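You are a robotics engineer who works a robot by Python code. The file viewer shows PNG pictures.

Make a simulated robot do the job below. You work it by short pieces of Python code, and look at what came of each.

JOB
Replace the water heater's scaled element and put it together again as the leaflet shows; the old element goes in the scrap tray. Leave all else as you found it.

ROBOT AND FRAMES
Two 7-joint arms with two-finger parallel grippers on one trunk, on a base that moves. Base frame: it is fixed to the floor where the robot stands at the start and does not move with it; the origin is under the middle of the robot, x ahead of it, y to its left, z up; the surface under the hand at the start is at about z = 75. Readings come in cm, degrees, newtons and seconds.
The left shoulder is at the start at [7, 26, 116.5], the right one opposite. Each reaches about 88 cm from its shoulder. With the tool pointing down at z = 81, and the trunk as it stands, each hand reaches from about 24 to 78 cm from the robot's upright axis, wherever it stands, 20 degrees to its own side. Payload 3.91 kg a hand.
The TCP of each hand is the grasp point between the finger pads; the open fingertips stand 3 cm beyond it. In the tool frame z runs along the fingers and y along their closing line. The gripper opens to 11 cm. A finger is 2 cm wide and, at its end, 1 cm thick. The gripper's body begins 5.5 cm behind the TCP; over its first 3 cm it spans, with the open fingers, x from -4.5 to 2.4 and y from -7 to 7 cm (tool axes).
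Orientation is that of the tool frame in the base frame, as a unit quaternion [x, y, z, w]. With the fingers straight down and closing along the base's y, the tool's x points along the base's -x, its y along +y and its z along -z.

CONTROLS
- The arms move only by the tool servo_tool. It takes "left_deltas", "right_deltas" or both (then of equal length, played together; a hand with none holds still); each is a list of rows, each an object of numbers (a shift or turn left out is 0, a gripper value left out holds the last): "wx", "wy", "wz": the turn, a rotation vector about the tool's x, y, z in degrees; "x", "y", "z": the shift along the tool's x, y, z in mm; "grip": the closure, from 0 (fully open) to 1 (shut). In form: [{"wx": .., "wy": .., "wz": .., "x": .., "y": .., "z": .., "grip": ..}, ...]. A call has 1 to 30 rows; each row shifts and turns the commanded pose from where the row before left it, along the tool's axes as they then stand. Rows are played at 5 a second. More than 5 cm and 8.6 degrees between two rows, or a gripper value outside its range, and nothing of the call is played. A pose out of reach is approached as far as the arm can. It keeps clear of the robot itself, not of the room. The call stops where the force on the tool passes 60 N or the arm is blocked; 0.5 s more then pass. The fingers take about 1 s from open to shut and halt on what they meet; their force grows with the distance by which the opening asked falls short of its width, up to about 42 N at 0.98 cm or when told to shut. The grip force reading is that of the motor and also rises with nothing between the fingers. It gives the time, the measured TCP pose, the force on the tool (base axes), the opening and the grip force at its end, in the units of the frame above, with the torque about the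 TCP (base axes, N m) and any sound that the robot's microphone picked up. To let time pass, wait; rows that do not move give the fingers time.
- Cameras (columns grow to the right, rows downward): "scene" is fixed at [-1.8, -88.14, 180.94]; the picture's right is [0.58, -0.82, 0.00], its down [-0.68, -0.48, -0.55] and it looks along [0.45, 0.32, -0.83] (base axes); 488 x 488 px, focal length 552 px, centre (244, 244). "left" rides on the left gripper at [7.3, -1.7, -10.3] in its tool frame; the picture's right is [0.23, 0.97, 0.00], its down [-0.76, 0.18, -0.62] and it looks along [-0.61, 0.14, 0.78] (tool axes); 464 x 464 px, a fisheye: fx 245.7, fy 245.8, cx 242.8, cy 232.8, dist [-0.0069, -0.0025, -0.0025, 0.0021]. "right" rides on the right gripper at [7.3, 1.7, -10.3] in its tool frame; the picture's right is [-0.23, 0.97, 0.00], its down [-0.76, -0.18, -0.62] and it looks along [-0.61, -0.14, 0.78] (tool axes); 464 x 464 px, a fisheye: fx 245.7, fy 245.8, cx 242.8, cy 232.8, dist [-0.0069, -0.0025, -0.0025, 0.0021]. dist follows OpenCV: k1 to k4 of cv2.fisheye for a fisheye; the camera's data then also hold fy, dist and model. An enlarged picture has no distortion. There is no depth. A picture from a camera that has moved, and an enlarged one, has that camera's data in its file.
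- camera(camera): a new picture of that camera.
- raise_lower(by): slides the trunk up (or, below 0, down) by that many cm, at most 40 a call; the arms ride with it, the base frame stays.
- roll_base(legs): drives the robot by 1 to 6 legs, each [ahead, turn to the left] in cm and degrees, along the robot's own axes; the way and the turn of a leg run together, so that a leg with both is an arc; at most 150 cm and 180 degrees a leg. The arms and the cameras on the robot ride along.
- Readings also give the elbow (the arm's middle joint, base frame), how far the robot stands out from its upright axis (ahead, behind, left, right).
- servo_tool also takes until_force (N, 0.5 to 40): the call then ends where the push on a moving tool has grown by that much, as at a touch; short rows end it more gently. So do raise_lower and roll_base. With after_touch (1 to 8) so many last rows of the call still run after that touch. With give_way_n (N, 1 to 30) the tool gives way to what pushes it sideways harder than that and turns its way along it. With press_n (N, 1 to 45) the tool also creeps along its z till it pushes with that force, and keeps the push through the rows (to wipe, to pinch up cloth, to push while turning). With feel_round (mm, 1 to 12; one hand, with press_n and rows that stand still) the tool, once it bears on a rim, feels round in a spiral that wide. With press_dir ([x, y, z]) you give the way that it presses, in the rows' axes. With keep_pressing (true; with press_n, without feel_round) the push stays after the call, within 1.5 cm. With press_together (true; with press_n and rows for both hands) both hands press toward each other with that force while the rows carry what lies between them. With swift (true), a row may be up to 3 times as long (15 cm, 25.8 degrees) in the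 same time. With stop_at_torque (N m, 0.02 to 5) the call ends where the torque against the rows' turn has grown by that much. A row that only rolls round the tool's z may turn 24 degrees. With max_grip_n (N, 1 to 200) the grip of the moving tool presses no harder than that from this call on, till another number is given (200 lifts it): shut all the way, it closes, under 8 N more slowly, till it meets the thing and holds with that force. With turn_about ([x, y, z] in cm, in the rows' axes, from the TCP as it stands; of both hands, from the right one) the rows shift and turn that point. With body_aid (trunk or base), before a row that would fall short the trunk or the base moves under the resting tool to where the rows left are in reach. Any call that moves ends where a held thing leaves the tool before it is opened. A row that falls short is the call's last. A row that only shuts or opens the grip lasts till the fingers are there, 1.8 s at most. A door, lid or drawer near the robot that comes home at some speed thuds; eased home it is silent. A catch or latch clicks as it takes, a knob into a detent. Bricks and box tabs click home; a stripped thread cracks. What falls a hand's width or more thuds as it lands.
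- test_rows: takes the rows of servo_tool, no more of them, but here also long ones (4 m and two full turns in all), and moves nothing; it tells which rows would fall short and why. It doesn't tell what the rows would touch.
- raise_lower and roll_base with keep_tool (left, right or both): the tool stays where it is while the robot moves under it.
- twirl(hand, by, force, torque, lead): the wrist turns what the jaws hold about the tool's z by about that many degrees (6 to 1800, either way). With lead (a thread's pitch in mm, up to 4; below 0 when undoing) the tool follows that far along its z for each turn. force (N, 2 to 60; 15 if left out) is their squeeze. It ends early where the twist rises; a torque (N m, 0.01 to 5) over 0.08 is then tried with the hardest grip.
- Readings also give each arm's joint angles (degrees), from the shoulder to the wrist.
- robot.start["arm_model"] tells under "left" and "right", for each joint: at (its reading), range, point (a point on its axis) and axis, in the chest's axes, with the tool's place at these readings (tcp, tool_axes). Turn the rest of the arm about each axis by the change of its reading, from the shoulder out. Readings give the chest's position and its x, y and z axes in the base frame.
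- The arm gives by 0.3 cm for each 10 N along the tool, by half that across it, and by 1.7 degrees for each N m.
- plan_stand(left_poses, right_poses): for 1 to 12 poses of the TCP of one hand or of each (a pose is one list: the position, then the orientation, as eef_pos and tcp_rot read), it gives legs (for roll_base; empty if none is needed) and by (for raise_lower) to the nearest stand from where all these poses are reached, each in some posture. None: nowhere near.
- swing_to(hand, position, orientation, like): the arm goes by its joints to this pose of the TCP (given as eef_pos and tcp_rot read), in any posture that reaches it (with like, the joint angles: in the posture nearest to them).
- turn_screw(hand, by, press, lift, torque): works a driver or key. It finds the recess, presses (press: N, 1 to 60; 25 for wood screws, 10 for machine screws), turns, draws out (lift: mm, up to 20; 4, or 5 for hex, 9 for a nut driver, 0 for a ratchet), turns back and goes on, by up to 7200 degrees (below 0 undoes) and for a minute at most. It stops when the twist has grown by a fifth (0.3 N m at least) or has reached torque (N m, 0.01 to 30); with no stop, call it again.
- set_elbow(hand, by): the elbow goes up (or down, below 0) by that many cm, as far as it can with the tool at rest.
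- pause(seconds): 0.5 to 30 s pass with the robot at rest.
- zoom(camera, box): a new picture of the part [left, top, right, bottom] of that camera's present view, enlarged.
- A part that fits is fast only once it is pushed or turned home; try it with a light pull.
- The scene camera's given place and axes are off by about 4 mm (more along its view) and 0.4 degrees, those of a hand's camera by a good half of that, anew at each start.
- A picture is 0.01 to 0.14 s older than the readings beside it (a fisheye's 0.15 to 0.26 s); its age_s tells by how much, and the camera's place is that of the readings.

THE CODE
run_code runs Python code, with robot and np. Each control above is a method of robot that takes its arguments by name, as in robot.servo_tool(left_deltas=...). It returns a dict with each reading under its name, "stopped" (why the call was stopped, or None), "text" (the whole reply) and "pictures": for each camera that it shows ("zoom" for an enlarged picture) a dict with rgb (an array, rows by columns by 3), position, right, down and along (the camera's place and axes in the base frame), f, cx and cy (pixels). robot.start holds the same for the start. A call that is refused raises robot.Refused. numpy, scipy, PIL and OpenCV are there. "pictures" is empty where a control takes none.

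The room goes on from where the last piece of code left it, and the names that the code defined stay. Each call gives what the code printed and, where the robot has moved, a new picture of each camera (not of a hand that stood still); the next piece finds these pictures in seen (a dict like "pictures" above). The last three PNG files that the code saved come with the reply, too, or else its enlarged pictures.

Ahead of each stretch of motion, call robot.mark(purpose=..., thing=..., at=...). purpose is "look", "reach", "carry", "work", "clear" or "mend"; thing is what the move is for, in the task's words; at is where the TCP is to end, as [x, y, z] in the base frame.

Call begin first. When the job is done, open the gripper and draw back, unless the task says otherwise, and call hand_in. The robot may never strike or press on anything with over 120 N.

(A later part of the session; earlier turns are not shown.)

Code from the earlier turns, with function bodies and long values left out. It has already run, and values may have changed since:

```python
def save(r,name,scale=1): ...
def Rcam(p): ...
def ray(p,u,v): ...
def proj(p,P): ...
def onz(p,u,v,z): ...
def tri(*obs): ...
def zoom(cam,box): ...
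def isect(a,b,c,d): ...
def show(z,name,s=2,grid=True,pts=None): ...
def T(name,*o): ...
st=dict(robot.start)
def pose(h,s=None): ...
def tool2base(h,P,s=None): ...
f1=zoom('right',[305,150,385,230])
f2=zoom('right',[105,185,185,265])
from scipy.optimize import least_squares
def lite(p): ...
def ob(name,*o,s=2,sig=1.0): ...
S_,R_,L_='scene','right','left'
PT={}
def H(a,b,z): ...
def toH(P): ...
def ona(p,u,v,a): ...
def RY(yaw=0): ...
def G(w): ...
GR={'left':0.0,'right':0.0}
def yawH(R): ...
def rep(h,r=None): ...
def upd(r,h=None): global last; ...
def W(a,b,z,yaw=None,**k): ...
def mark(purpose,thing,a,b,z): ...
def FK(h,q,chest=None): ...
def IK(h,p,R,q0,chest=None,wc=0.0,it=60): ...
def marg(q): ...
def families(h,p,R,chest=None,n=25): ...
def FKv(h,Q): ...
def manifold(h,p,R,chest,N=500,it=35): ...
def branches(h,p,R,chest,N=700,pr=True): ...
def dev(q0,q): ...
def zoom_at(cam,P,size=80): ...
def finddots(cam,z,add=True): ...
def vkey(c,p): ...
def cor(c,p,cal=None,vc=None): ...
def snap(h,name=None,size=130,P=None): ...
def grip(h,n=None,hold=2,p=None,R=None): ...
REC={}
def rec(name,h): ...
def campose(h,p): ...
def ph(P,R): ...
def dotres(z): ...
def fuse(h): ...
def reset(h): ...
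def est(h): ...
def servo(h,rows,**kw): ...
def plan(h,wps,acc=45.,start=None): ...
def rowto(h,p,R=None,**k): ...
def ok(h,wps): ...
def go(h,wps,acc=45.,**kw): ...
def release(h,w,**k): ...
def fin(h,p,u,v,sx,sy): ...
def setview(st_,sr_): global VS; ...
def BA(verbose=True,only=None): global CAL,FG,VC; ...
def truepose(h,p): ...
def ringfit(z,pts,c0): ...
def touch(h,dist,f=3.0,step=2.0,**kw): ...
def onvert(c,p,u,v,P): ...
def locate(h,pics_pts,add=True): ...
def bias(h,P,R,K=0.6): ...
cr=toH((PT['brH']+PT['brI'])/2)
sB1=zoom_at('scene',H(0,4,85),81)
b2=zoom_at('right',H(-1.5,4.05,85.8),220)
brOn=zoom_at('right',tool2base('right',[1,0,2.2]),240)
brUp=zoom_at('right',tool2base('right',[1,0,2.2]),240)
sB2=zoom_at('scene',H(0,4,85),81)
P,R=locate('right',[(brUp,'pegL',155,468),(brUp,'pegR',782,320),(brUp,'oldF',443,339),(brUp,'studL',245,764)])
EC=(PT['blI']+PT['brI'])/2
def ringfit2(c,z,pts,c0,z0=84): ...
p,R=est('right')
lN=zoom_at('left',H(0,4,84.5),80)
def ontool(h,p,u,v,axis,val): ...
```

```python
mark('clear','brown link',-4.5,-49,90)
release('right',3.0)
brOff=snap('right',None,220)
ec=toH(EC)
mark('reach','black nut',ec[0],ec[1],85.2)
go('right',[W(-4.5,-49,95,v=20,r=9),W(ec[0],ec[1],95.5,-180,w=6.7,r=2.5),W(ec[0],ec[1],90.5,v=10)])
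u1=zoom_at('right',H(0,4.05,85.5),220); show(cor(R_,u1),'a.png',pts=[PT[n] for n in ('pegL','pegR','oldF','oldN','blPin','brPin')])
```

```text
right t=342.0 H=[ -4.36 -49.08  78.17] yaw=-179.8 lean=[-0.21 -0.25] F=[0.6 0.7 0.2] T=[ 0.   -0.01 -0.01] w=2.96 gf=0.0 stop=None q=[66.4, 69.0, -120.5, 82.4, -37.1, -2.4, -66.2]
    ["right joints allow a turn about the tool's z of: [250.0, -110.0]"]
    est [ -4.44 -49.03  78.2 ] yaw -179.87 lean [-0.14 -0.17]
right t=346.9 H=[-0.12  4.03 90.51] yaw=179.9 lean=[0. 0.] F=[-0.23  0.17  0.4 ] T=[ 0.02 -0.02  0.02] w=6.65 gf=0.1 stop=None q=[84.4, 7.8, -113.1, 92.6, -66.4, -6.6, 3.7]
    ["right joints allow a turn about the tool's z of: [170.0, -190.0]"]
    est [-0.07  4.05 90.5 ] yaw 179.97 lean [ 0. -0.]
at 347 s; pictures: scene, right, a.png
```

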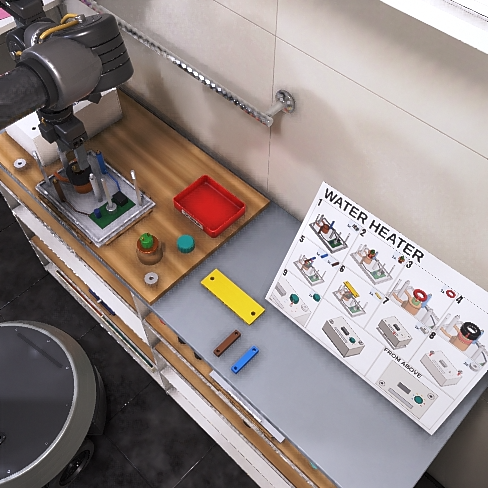

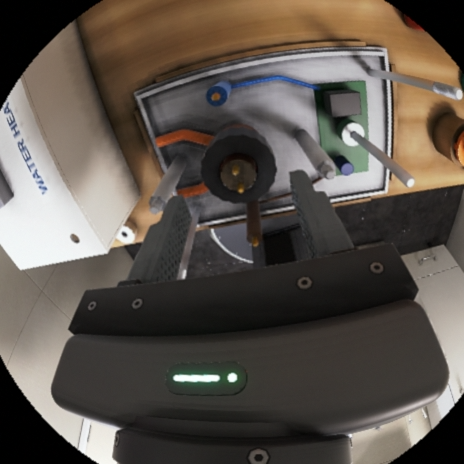

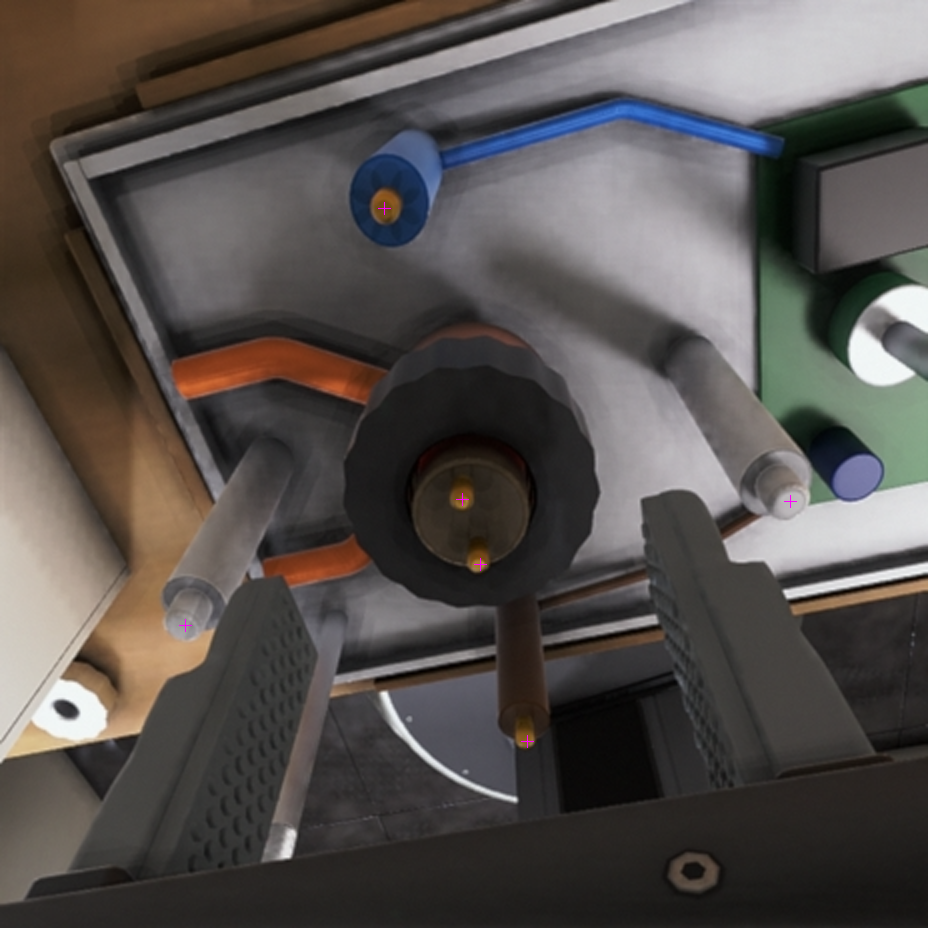

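```python
P,R=locate('right',[(u1,'blPin',385,210),(u1,'pegL',182,627),(u1,'pegR',790,503),(u1,'oldF',462,501),(u1,'oldN',479,566),(u1,'brPin',525,741)]); bias('right',P,R,0.85)
go('right',[W(ec[0],ec[1],87.5,-180,v=8,r=1),W(ec[0],ec[1],85.2,v=5)])
REC['black_on']=(*est('right'),5.85)
u2=zoom_at('right',H(0,4.05,85),220); show(cor(R_,u2),'a.png',pts=[PT[n] for n in ('pegL','pegR','oldF','oldN','blPin','brPin')])
assert np.linalg.norm(st['right_contact_force'])<3
mark('work','black nut',ec[0],ec[1],85.8)
r=upd(robot.twirl(hand='right',by=-540,force=35,lead=-2.0),'right')
u3=zoom_at('right',H(0,4.05,85),220); show(cor(R_,u3),'b.png',pts=[PT[n] for n in ('pegL','pegR','oldF','oldN','blPin','brPin')])
sB3=zoom_at('scene',H(0,4,85),81); show(sB3,'c.png')
```

```text
true [ 0.02  4.06 90.6 ] yaw 179.87 lean [ 0.1  -0.09] res [-0.6 -0.2  1.  -0.1 -0.1 -0.1 -0.5  0.1 -0.  -0.3  0.6  0.6] | est [-0.07  4.05 90.5 ] yaw 179.97 lean [ 0. -0.]
right t=348.3 H=[-0.18  4.13 85.25] yaw=-180.0 lean=[-0.11 -0.01] F=[-0.79  0.48 -0.4 ] T=[-0.03 -0.01  0.03] w=6.65 gf=0.0 stop=None q=[78.7, 6.3, -115.6, 86.0, -62.4, -9.4, -1.0]
    ["right joints allow a turn about the tool's z of: [180.0, -180.0]"]
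    est [-0.09  4.08 85.22] yaw -179.99 lean [-0.04 -0.  ]
right t=401.0 H=[-0.04  4.01 85.73] yaw=179.7 lean=[0.27 0.94] F=[ 0.02 -0.1   0.5 ] T=[-0.01 -0.02  0.03] w=7.41 gf=0.0 stop=None q=[71.8, 9.9, -101.4, 85.3, -72.8, -16.7, -6.3]
    ['fingers rolled: -540.0', 'strokes: 6']
at 401 s; pictures: scene, right, a.png, b.png, c.png
```

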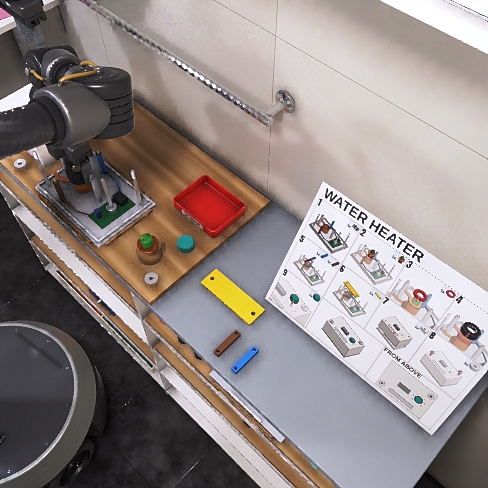

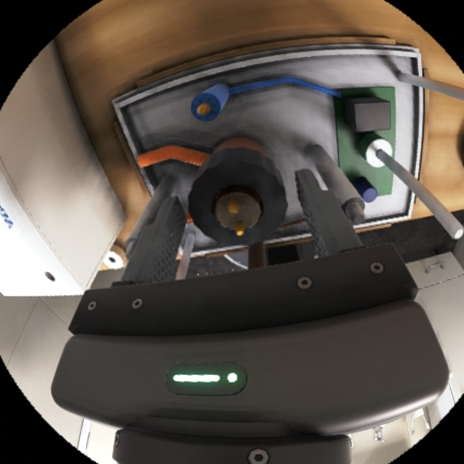

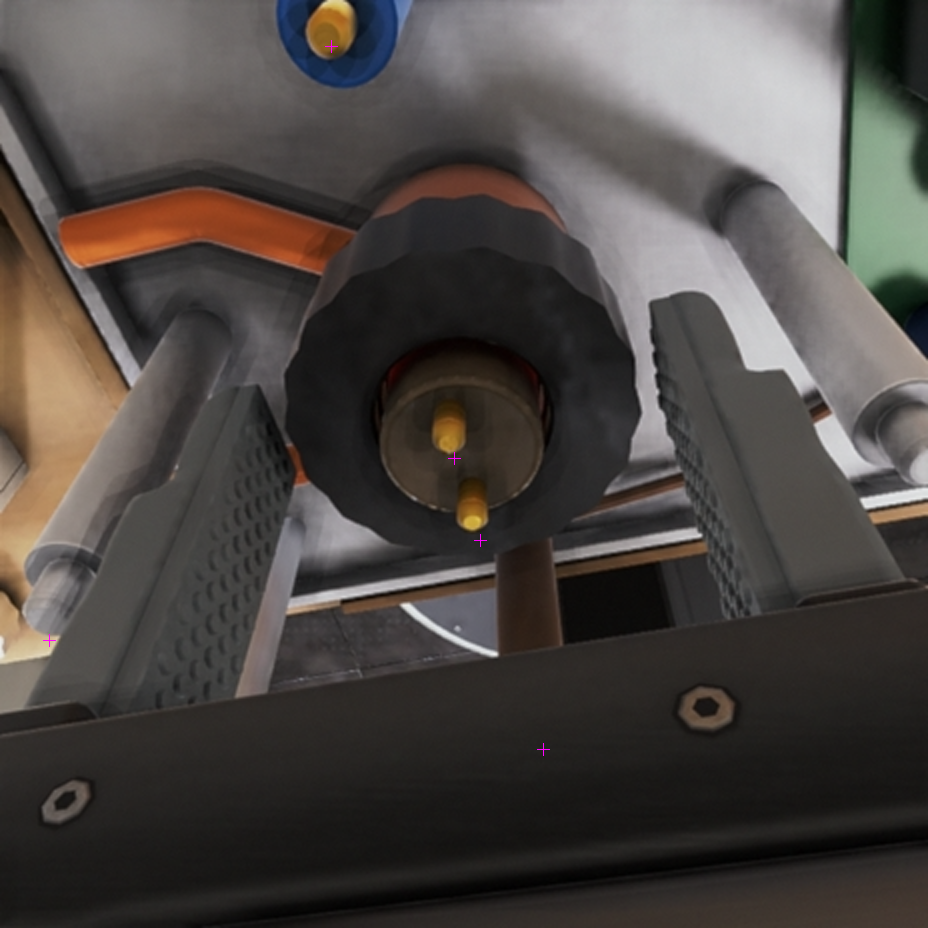

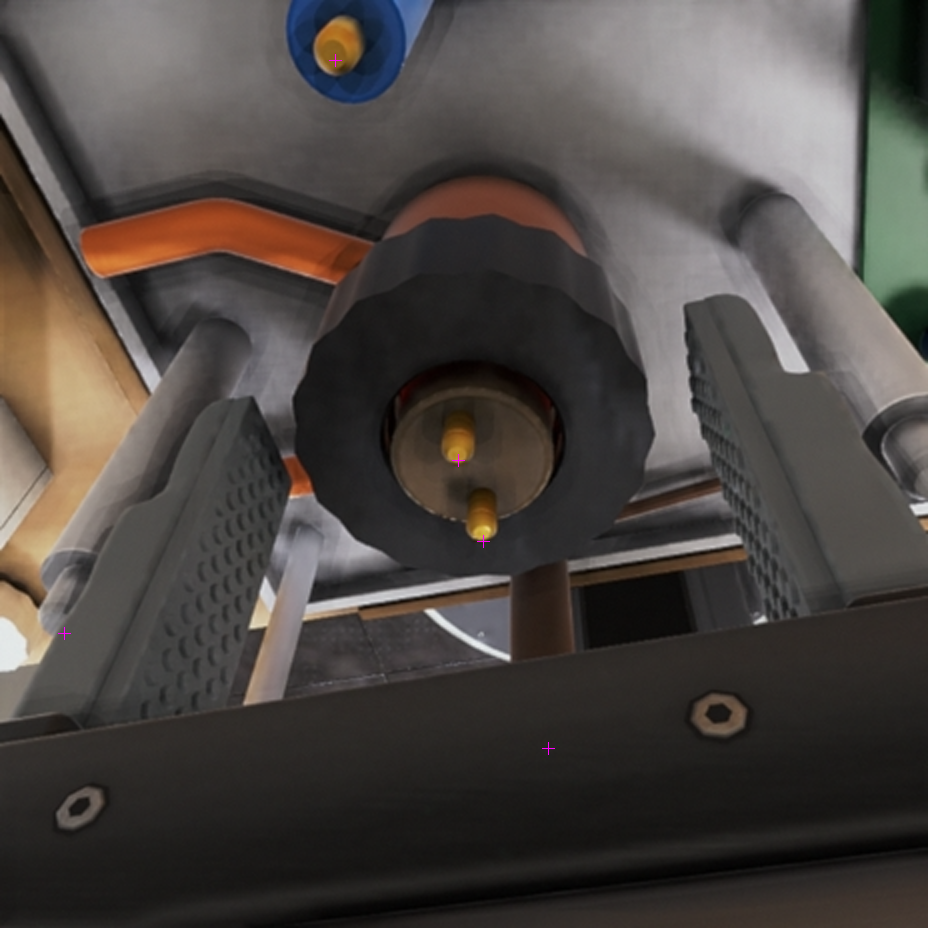

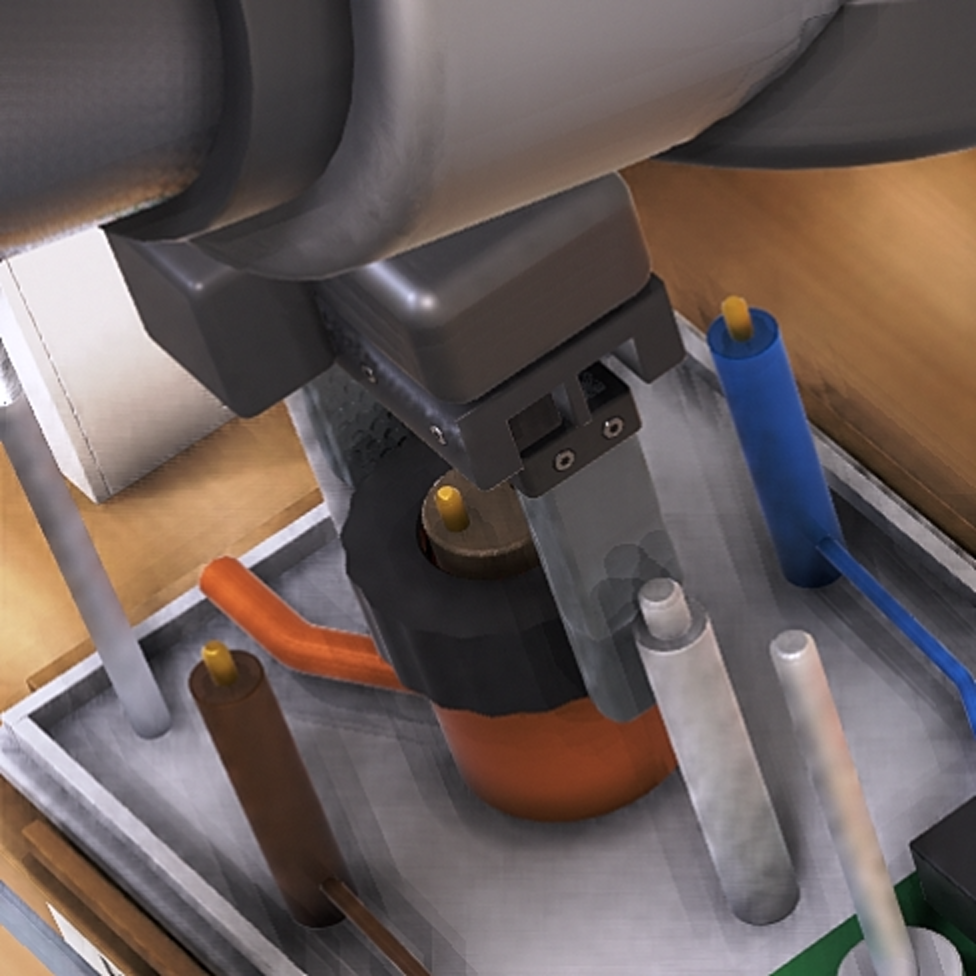

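```python
r=upd(robot.twirl(hand='right',by=-1440,force=35,lead=-2.7),'right')
u4=zoom_at('right',H(0,4.05,85),220); show(cor(R_,u4),'b.png',pts=[PT[n] for n in ('pegL','pegR','oldF','oldN','blPin','brPin')])
sB4=zoom_at('scene',H(0,4,85),81); show(sB4,'c.png')
```

```text
right t=421.9 H=[-0.14  4.03 86.25] yaw=-20.2 lean=[0.02 0.23] F=[-0.77  0.38 -0.7 ] T=[-0.01 -0.01  0.  ] w=5.88 gf=32.6 stop=it has come off its thread and is still held q=[84.6, 4.5, -123.5, 89.2, -55.8, -4.9, -155.9]
    ['fingers rolled: -340.0', 'strokes: 3', 'stopped: it has come off its thread and is still held']
at 422 s; pictures: scene, right, b.png, c.png
```

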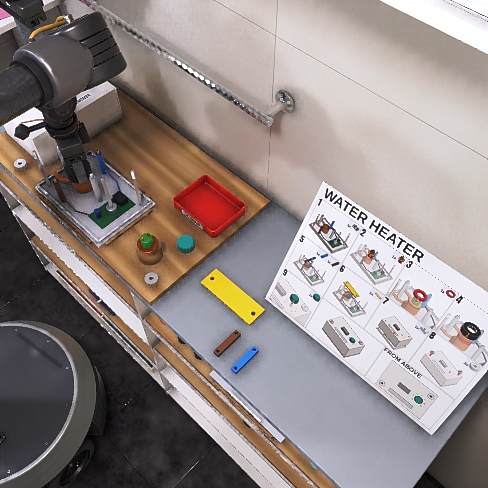

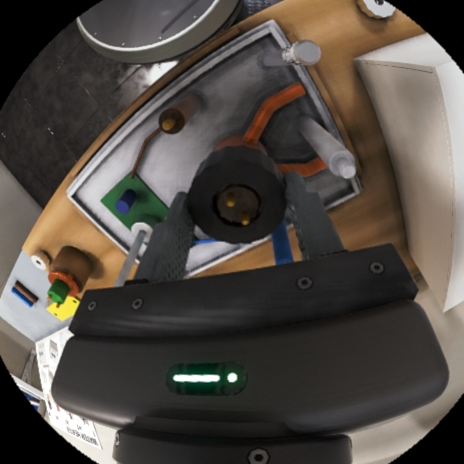

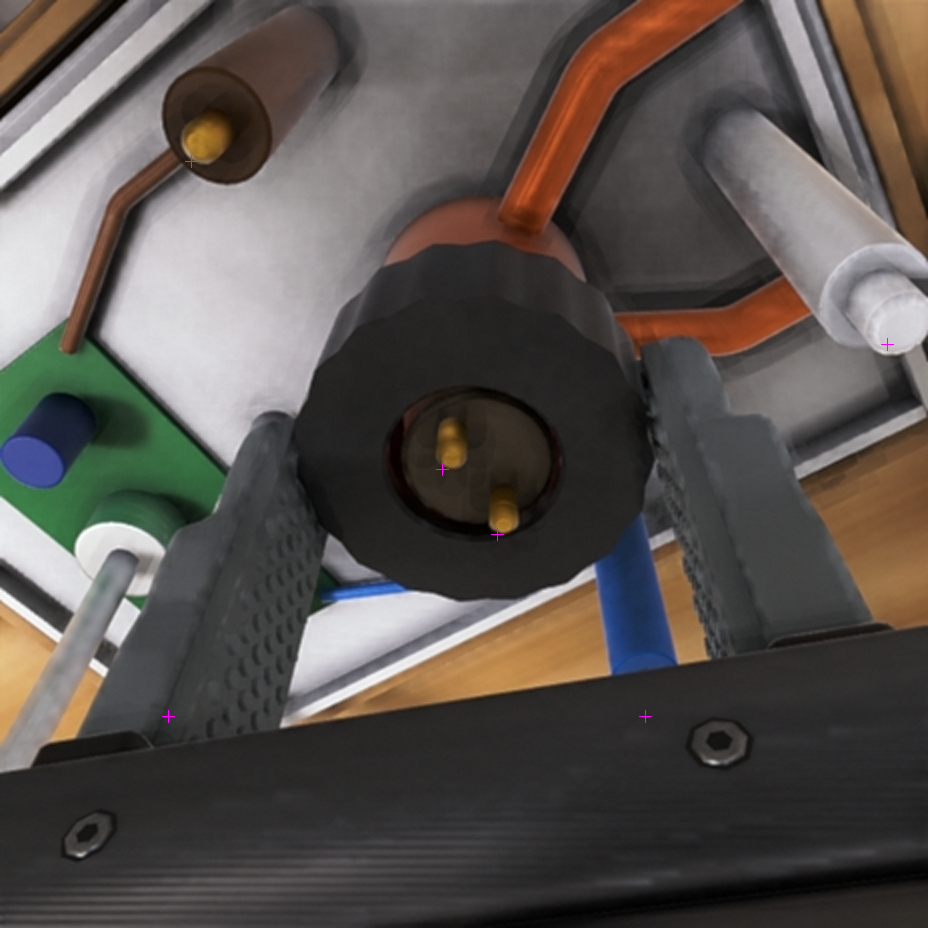

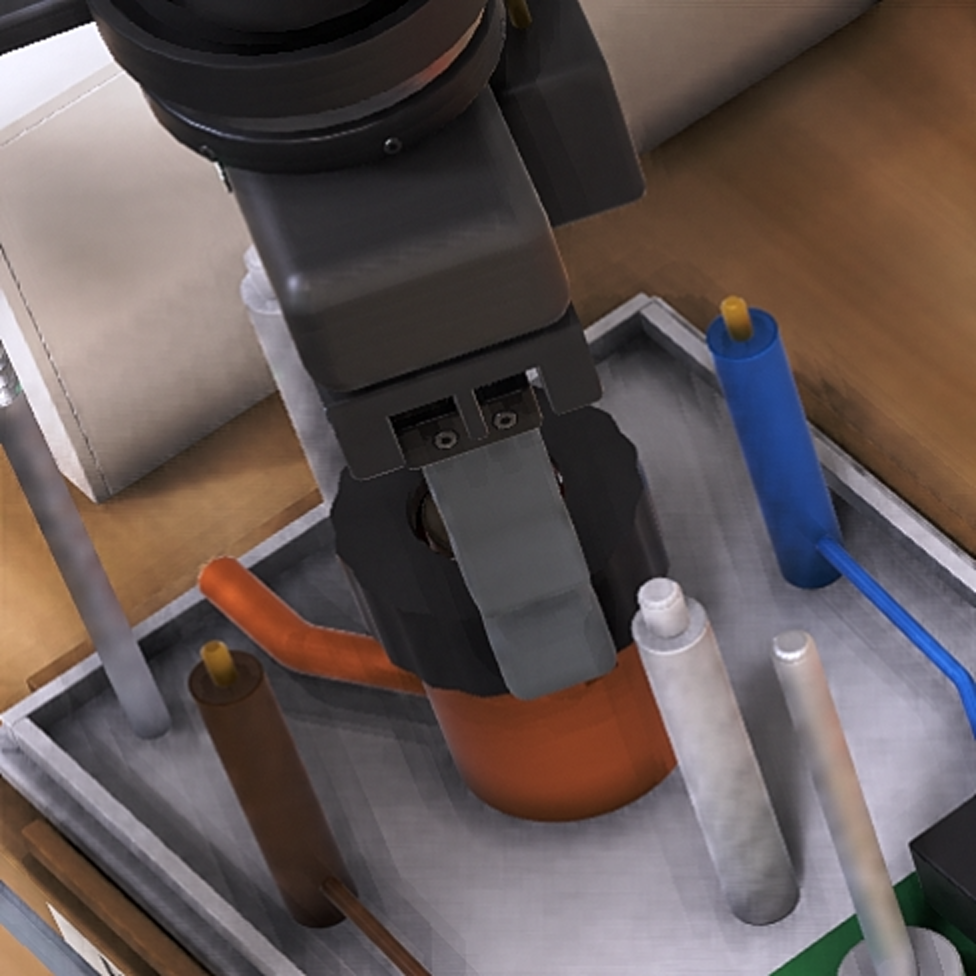

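```python
P,R=locate('right',[(u4,'brPin',199,146),(u4,'pegL',897,322),(u4,'oldN',451,456),(u4,'oldF',504,522)]); REC['black_free']=(P,R)
reset('right'); GR['right']=1.0; bias('right',P,R,0.6)
mark('carry','black nut',-4.5,-43.5,78.9)
p,R=est('right')
go('right',[dict(p=p+[0,0,3.6],v=4,r=0.5),dict(p=p+[0,0,10],v=14,r=2.5),W(-4.5,-43.5,95.5,-90,r=9),W(-4.5,-43.5,79.9)])
touch('right',1.8,2.5)
REC['black_off']=(*est('right'),5.85)
z=snap('right','b.png',220)
lR=zoom_at('left',H(0,4,84.5),80); show(lR,'a.png')
sR=zoom_at('scene',H(0,4,85),81); show(sR,'c.png')
```

```text
true [ 0.    3.96 86.42] yaw -20.42 lean [-0.01  0.28] res [ 0.1 -1.  -0.1  1.9 -0.6 -0.1  0.3 -0.4] | est [-0.09  4.08 85.22] yaw -179.99 lean [-0.04 -0.  ]
right t=427.2 H=[ -4.36 -43.63  80.  ] yaw=-89.7 lean=[ 0.01 -0.16] F=[-0.05  0.3  -1.2 ] T=[ 0.01 -0.01 -0.02] w=5.87 gf=41.4 stop=None q=[73.3, 67.5, -125.2, 92.7, -39.6, -8.6, -147.7]
    ["right joints allow a turn about the tool's z of: [330.0, -30.0]"]
    est [ -4.46 -43.54  79.93] yaw -89.90 lean [ 0.   -0.05]
right t=429.1 H=[ -4.41 -43.53  79.01] yaw=-89.7 lean=[ 0.01 -0.16] F=[-0.06  1.    1.2 ] T=[0.02 0.03 0.  ] w=5.87 gf=41.2 stop=stopped in row 7 (right hand): the force on the tool changed by as much as was asked; the commanded pose now lies on the row's line, as far along as the tool got q=[71.8, 66.4, -125.1, 91.2, -38.4, -8.3, -147.8]
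    ["right joints allow a turn about the tool's z of: [330.0, -30.0]", "stopped in row 7 (right hand): the force on the tool changed by as much as was asked; the commanded pose now lies on the row's line, as far along as the tool got"]
    est [ -4.41 -43.53  79.01] yaw -89.66 lean [ 0.01 -0.16]
    est [ -4.44 -43.54  79.01] yaw -89.82 lean [ 0.01 -0.09]
at 429 s; pictures: scene, right, b.png, a.png, c.png
```

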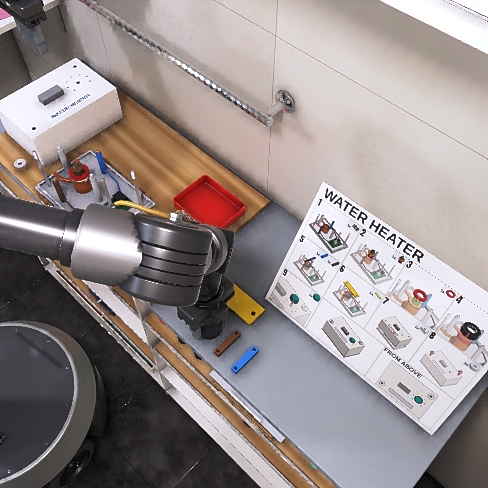

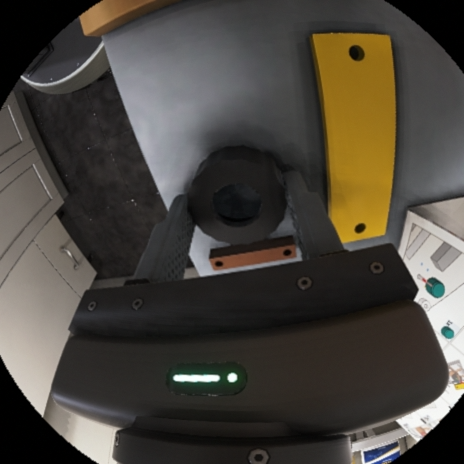

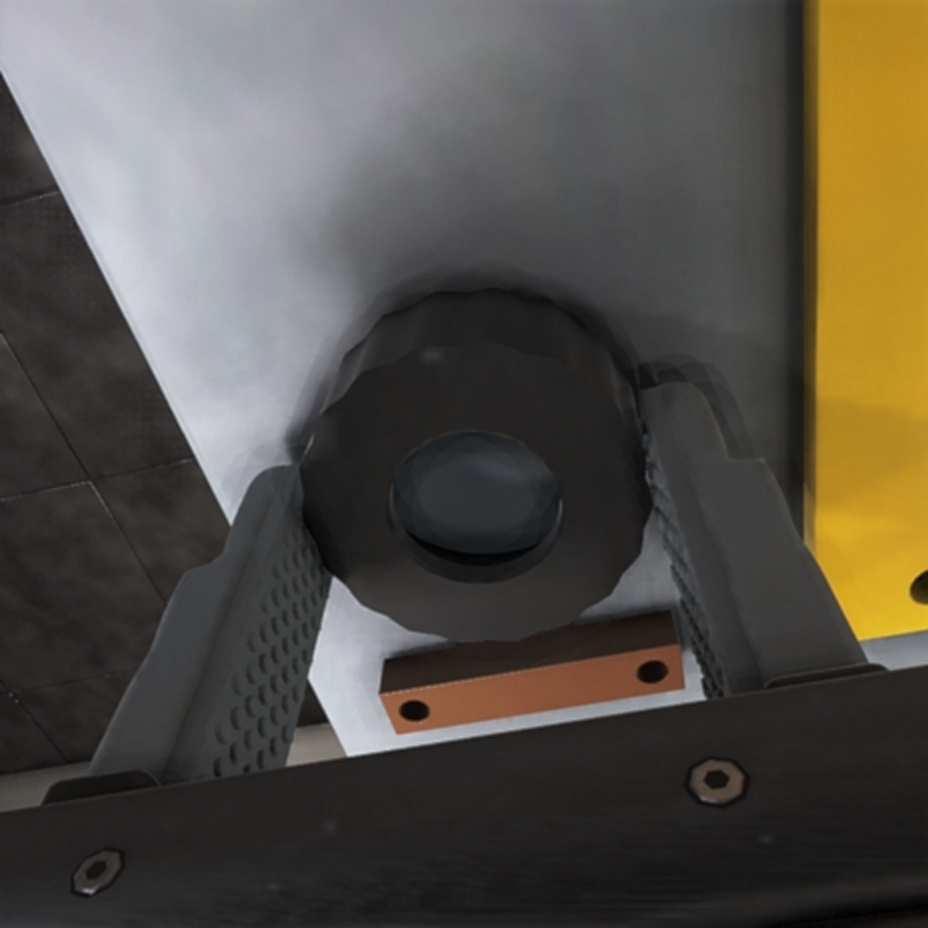

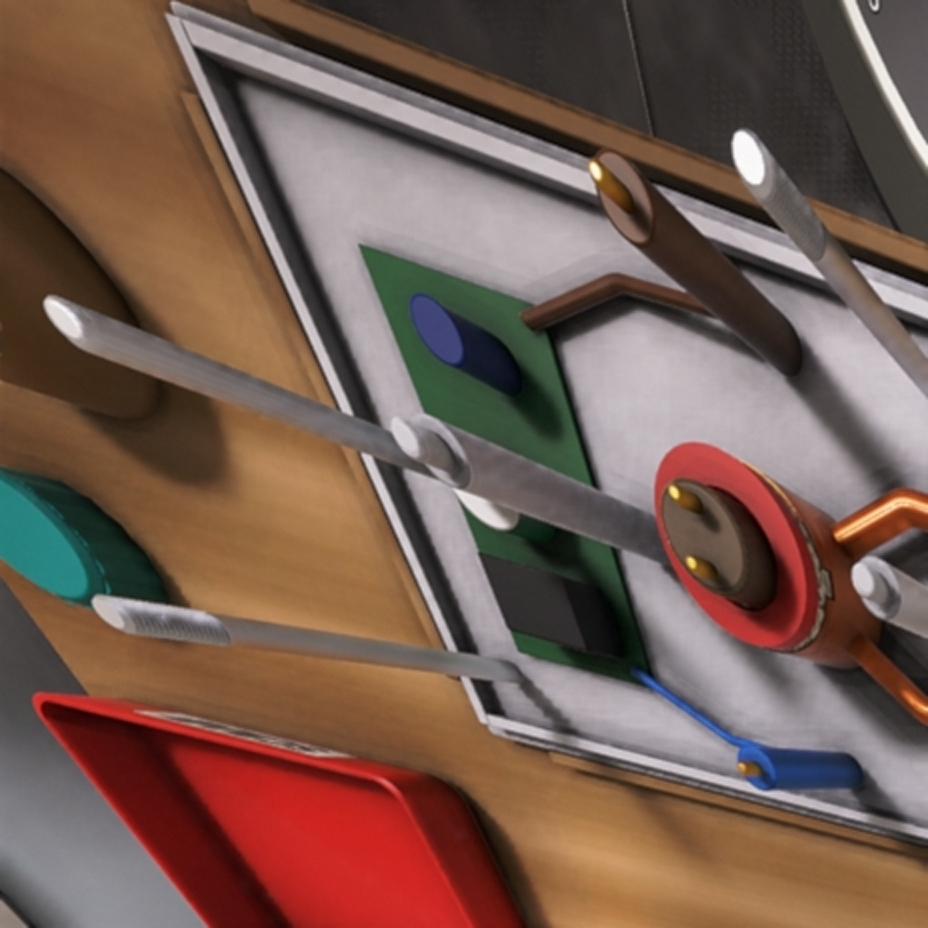

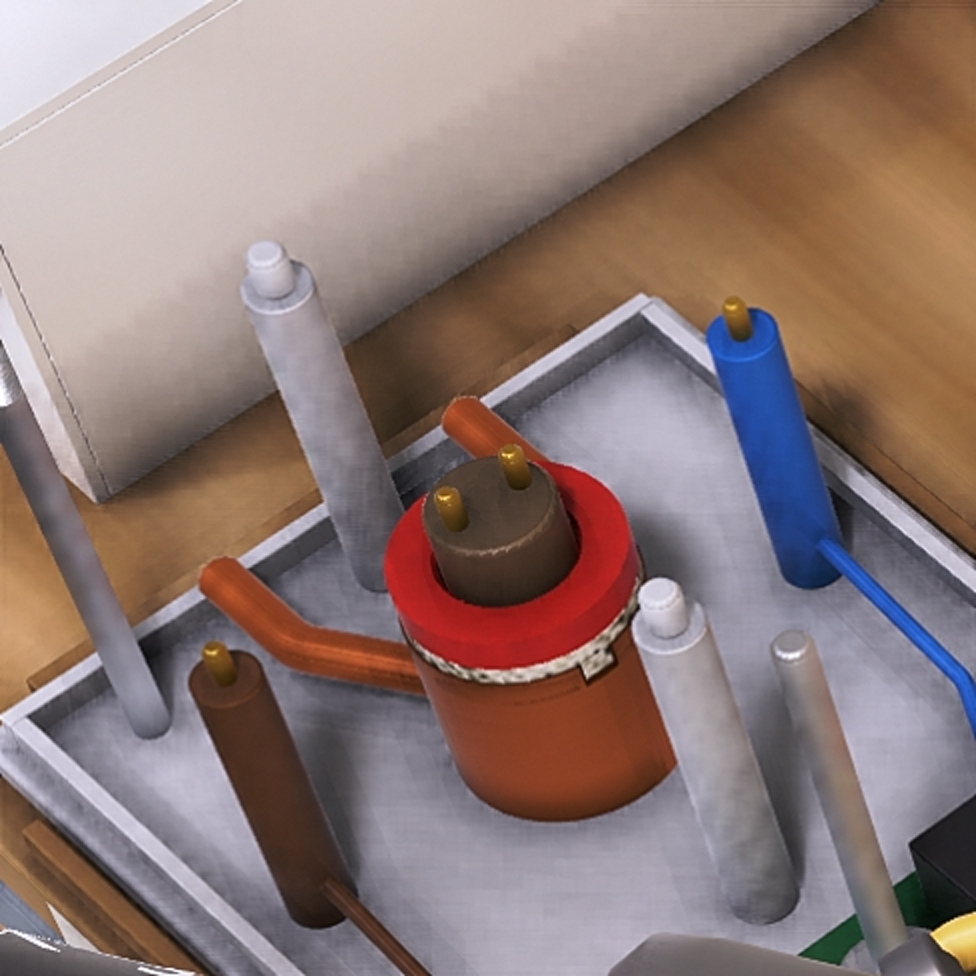

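```python
print('ring top',ringfit2(S_,sR,[(385,565),(400,607),(440,632),(490,641),(550,632),(600,603),(628,560),(627,520),(600,482),(560,463),(405,515)],EC,83))
print('ring top L',ringfit2(L_,lR,[(693,443),(663,463),(655,497),(670,555),(715,615),(775,649),(800,632),(808,590),(790,530),(745,467)],EC,83))
print('ring bottom',ringfit2(S_,sR,[(410,637),(450,662),(500,669),(560,658),(610,627),(634,590)],EC,82))
print('flange bottom',ringfit2(S_,sR,[(415,652),(455,677),(500,685),(560,673),(620,633)],EC,82))
print('hole',ringfit2(S_,sR,[(433,560),(455,595),(500,606),(550,592),(578,560),(578,525)],EC,83))
mark('clear','black nut',-4.5,-43.5,90)
release('right',7.0)
bkOff=snap('right',None,220)
mark('reach','red ring',ec[0],ec[1],85.4)
go('right',[W(-4.45,-43.5,95,v=20,r=9),W(ec[0],ec[1],95.5,-90,w=6.0,r=2.5),W(ec[0],ec[1],89,v=10)])
v1=zoom_at('right',H(0,4.05,85),220); show(cor(R_,v1),'a.png',pts=[PT[n] for n in ('pegL','pegR','oldF','oldN','blPin','brPin')])
```

```text
ring top (array([83.22,  2.34]), array([-0.02, -0.03, -0.08, -0.05,  0.03,  0.07,  0.05,  0.  ,  0.  ,  0.03, -0.01]))
ring top L (array([83.  ,  2.34]), array([ 0.01,  0.02,  0.05,  0.01, -0.14,  0.08,  0.05,  0.01, -0.07, -0.03]))
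ring bottom (array([82.46,  2.36]), array([ 0.  , -0.01, -0.02,  0.01,  0.03, -0.  ]))
flange bottom (array([82.08,  2.4 ]), array([ 0.  ,  0.  ,  0.03, -0.01, -0.02]))
hole (array([83.21,  1.42]), array([-0.01, -0.03, -0.02,  0.03,  0.01,  0.02]))
right t=429.8 H=[ -4.2  -43.57  78.99] yaw=-89.7 lean=[ 0.01 -0.16] F=[ 0.34 -0.25 -0.5 ] T=[ 0.01  0.03 -0.01] w=6.99 gf=0.1 stop=None q=[71.8, 66.4, -125.1, 91.0, -38.3, -8.1, -147.9]
    ["right joints allow a turn about the tool's z of: [330.0, -30.0]"]
    est [ -4.37 -43.55  79.  ] yaw -89.77 lean [ 0.01 -0.11]
right t=434.3 H=[-0.07  3.96 88.95] yaw=-89.8 lean=[-0.06 -0.25] F=[ 0.05  0.31 -0.3 ] T=[0.05 0.02 0.  ] w=6.01 gf=0.0 stop=None q=[82.2, 7.6, -112.4, 90.6, -66.9, -8.0, -88.0]
    ["right joints allow a turn about the tool's z of: [260.0, -100.0]"]
    est [-0.06  4.03 88.98] yaw -89.94 lean [-0.02 -0.08]
at 434 s; pictures: scene, right, a.png
```

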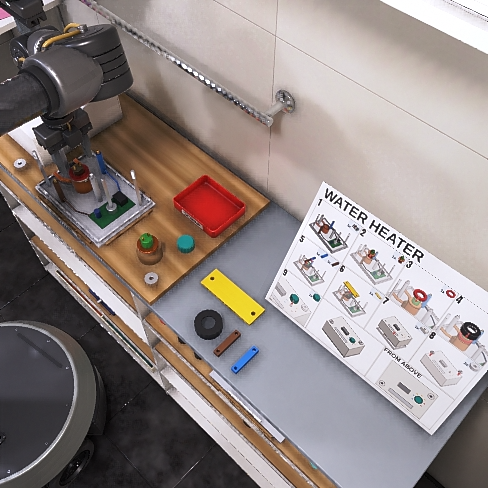

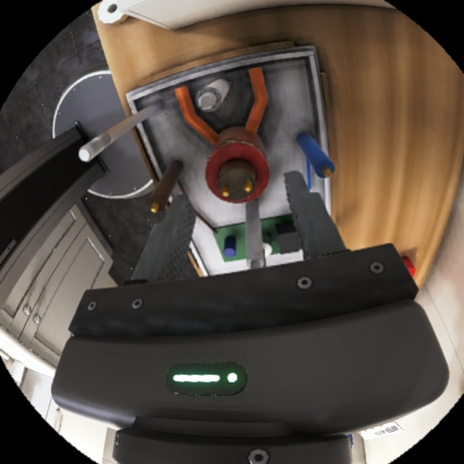

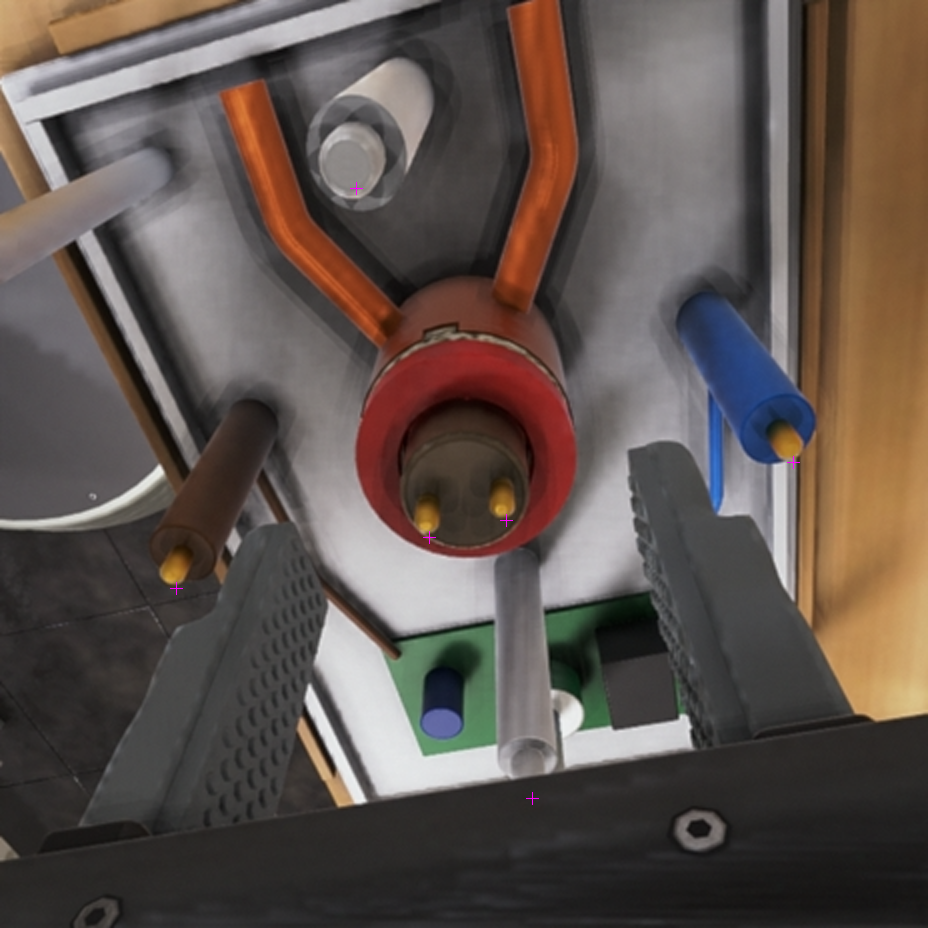

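```python
P,R=locate('right',[(v1,'blPin',790,449),(v1,'pegL',348,165),(v1,'oldF',501,509),(v1,'oldN',425,526),(v1,'brPin',171,575)]); bias('right',P,R,0.85)
print('ring top',ringfit2(R_,v1,[(356,460),(372,510),(410,543),(470,556),(530,542),(565,505),(577,455)],EC,83))
print('ring bottom',ringfit2(R_,v1,[(380,379),(410,350),(460,338),(510,348),(550,378)],EC,82.4))
mark('reach','red ring',ec[0],ec[1],85.45)
go('right',[W(ec[0],ec[1],86.8,-90,v=8,r=1),W(ec[0],ec[1],85.48,v=4)])
v2=zoom_at('right',H(0,4.05,84.5),240); show(cor(R_,v2),'a.png',pts=[PT[n] for n in ('pegL','pegR','oldF','oldN','blPin','brPin')])
z=zoom_at('scene',H(0,4,85),81); show(z,'c.png')
```

```text
true [ 0.03  3.99 88.95] yaw -90.03 lean [ 0.05 -0.18] res [ 0.4 -0.1  0.2  1.1  0.5 -0.8 -0.3 -0.5 -0.6  0.7] | est [-0.06  4.03 88.98] yaw -89.94 lean [-0.02 -0.08]
ring top (array([83.15,  2.37]), array([-0.05, -0.  , -0.01, -0.05,  0.06,  0.04,  0.01]))
ring bottom (array([82.24,  2.32]), array([-0.01,  0.03, -0.01, -0.01,  0.  ]))
right t=435.6 H=[-0.1   4.25 85.45] yaw=-89.8 lean=[ 0.01 -0.16] F=[0.17 0.23 0.1 ] T=[ 0.   -0.01 -0.02] w=6.01 gf=0.0 stop=None q=[78.7, 6.4, -114.2, 85.9, -64.0, -9.5, -91.2]
    ["right joints allow a turn about the tool's z of: [270.0, -90.0]"]
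    est [-0.07  4.12 85.47] yaw -89.95 lean [ 0.   -0.05]
at 436 s; pictures: scene, right, a.png, c.png
```

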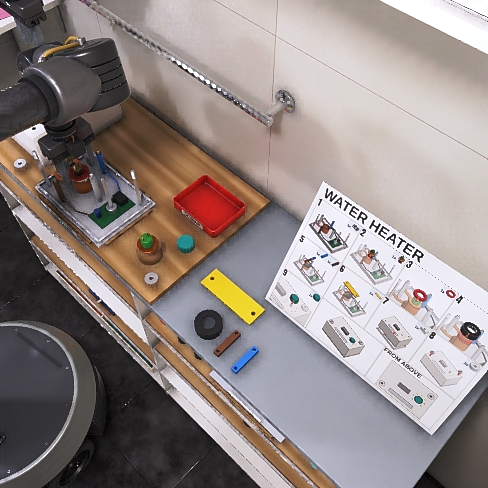

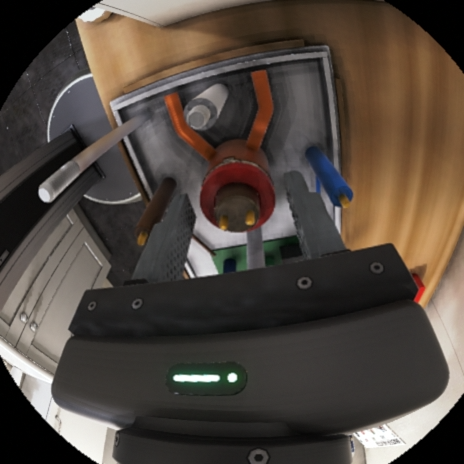

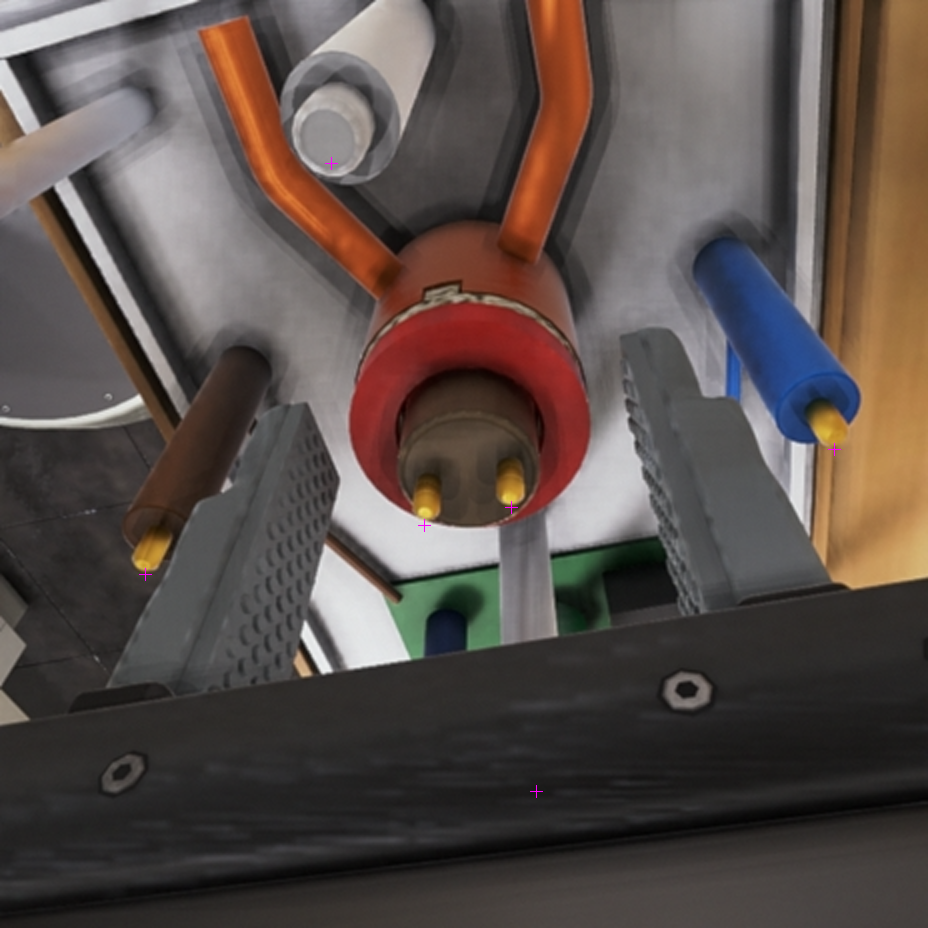

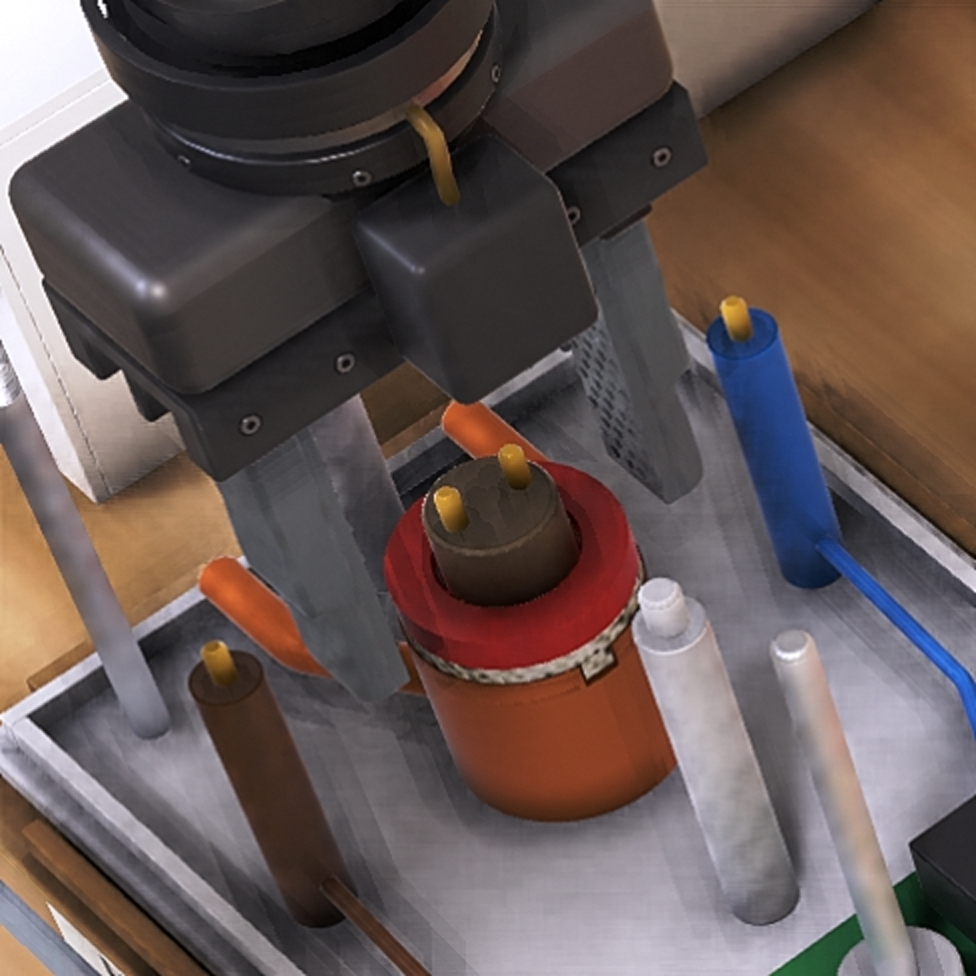

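```python
P,R=locate('right',[(v2,'blPin',834,436),(v2,'pegL',326,136),(v2,'oldF',511,498),(v2,'oldN',425,513),(v2,'brPin',144,562)]); bias('right',P,R,0.85)
zz=toH(P)[2]
if abs(zz-85.45)>0.1: grip('right',n=20,p=H(ec[0],ec[1],85.45))
else: grip('right',n=20)
REC['ring_on']=(*est('right'),st['right_gripper_width'])
v3=zoom_at('right',H(0,4.05,84.5),240)
mark('carry','red ring',-4.5,-36,78.1)
p,R=est('right')
go('right',[dict(p=p+[0,0,4.2],v=4)],until_force=8)
v4=zoom_at('right',tool2base('right',[0,0,1]),240); show(v4,'a.png')
sE=zoom_at('scene',H(0,4,85),81); show(sE,'c.png')
```

```text
true [-0.01  4.16 85.55] yaw -89.88 lean [ 0.14 -0.13] res [ 1.  -0.3  0.9  1.5 -0.5 -1.7 -0.9 -0.3 -1.1  0.6] | est [-0.07  4.12 85.47] yaw -89.95 lean [ 0.   -0.05]
right t=437.5 H=[-0.1   4.13 85.49] yaw=-90.0 lean=[-0.32 -0.03] F=[-0.08 -0.11  0.2 ] T=[-0.    0.01  0.02] w=4.6 gf=20.3 stop=None q=[78.5, 6.8, -114.2, 86.1, -63.8, -9.4, -91.5]
    ["right joints allow a turn about the tool's z of: [270.0, -90.0]"]
    est [-0.07  4.08 85.46] yaw -89.92 lean [-0.02 -0.09]
right t=439.7 H=[-0.03  4.12 89.64] yaw=-90.0 lean=[-0.34  0.14] F=[-0.87 -0.24 -0.9 ] T=[ 0.01 -0.01  0.01] w=4.6 gf=20.4 stop=None q=[82.7, 8.0, -111.6, 91.4, -67.5, -7.5, -87.7]
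    ["right joints allow a turn about the tool's z of: [260.0, -100.0]"]
    est [-0.05  4.09 89.66] yaw -89.94 lean [-0.12 -0.02]
at 440 s; pictures: scene, right, a.png, c.png
```

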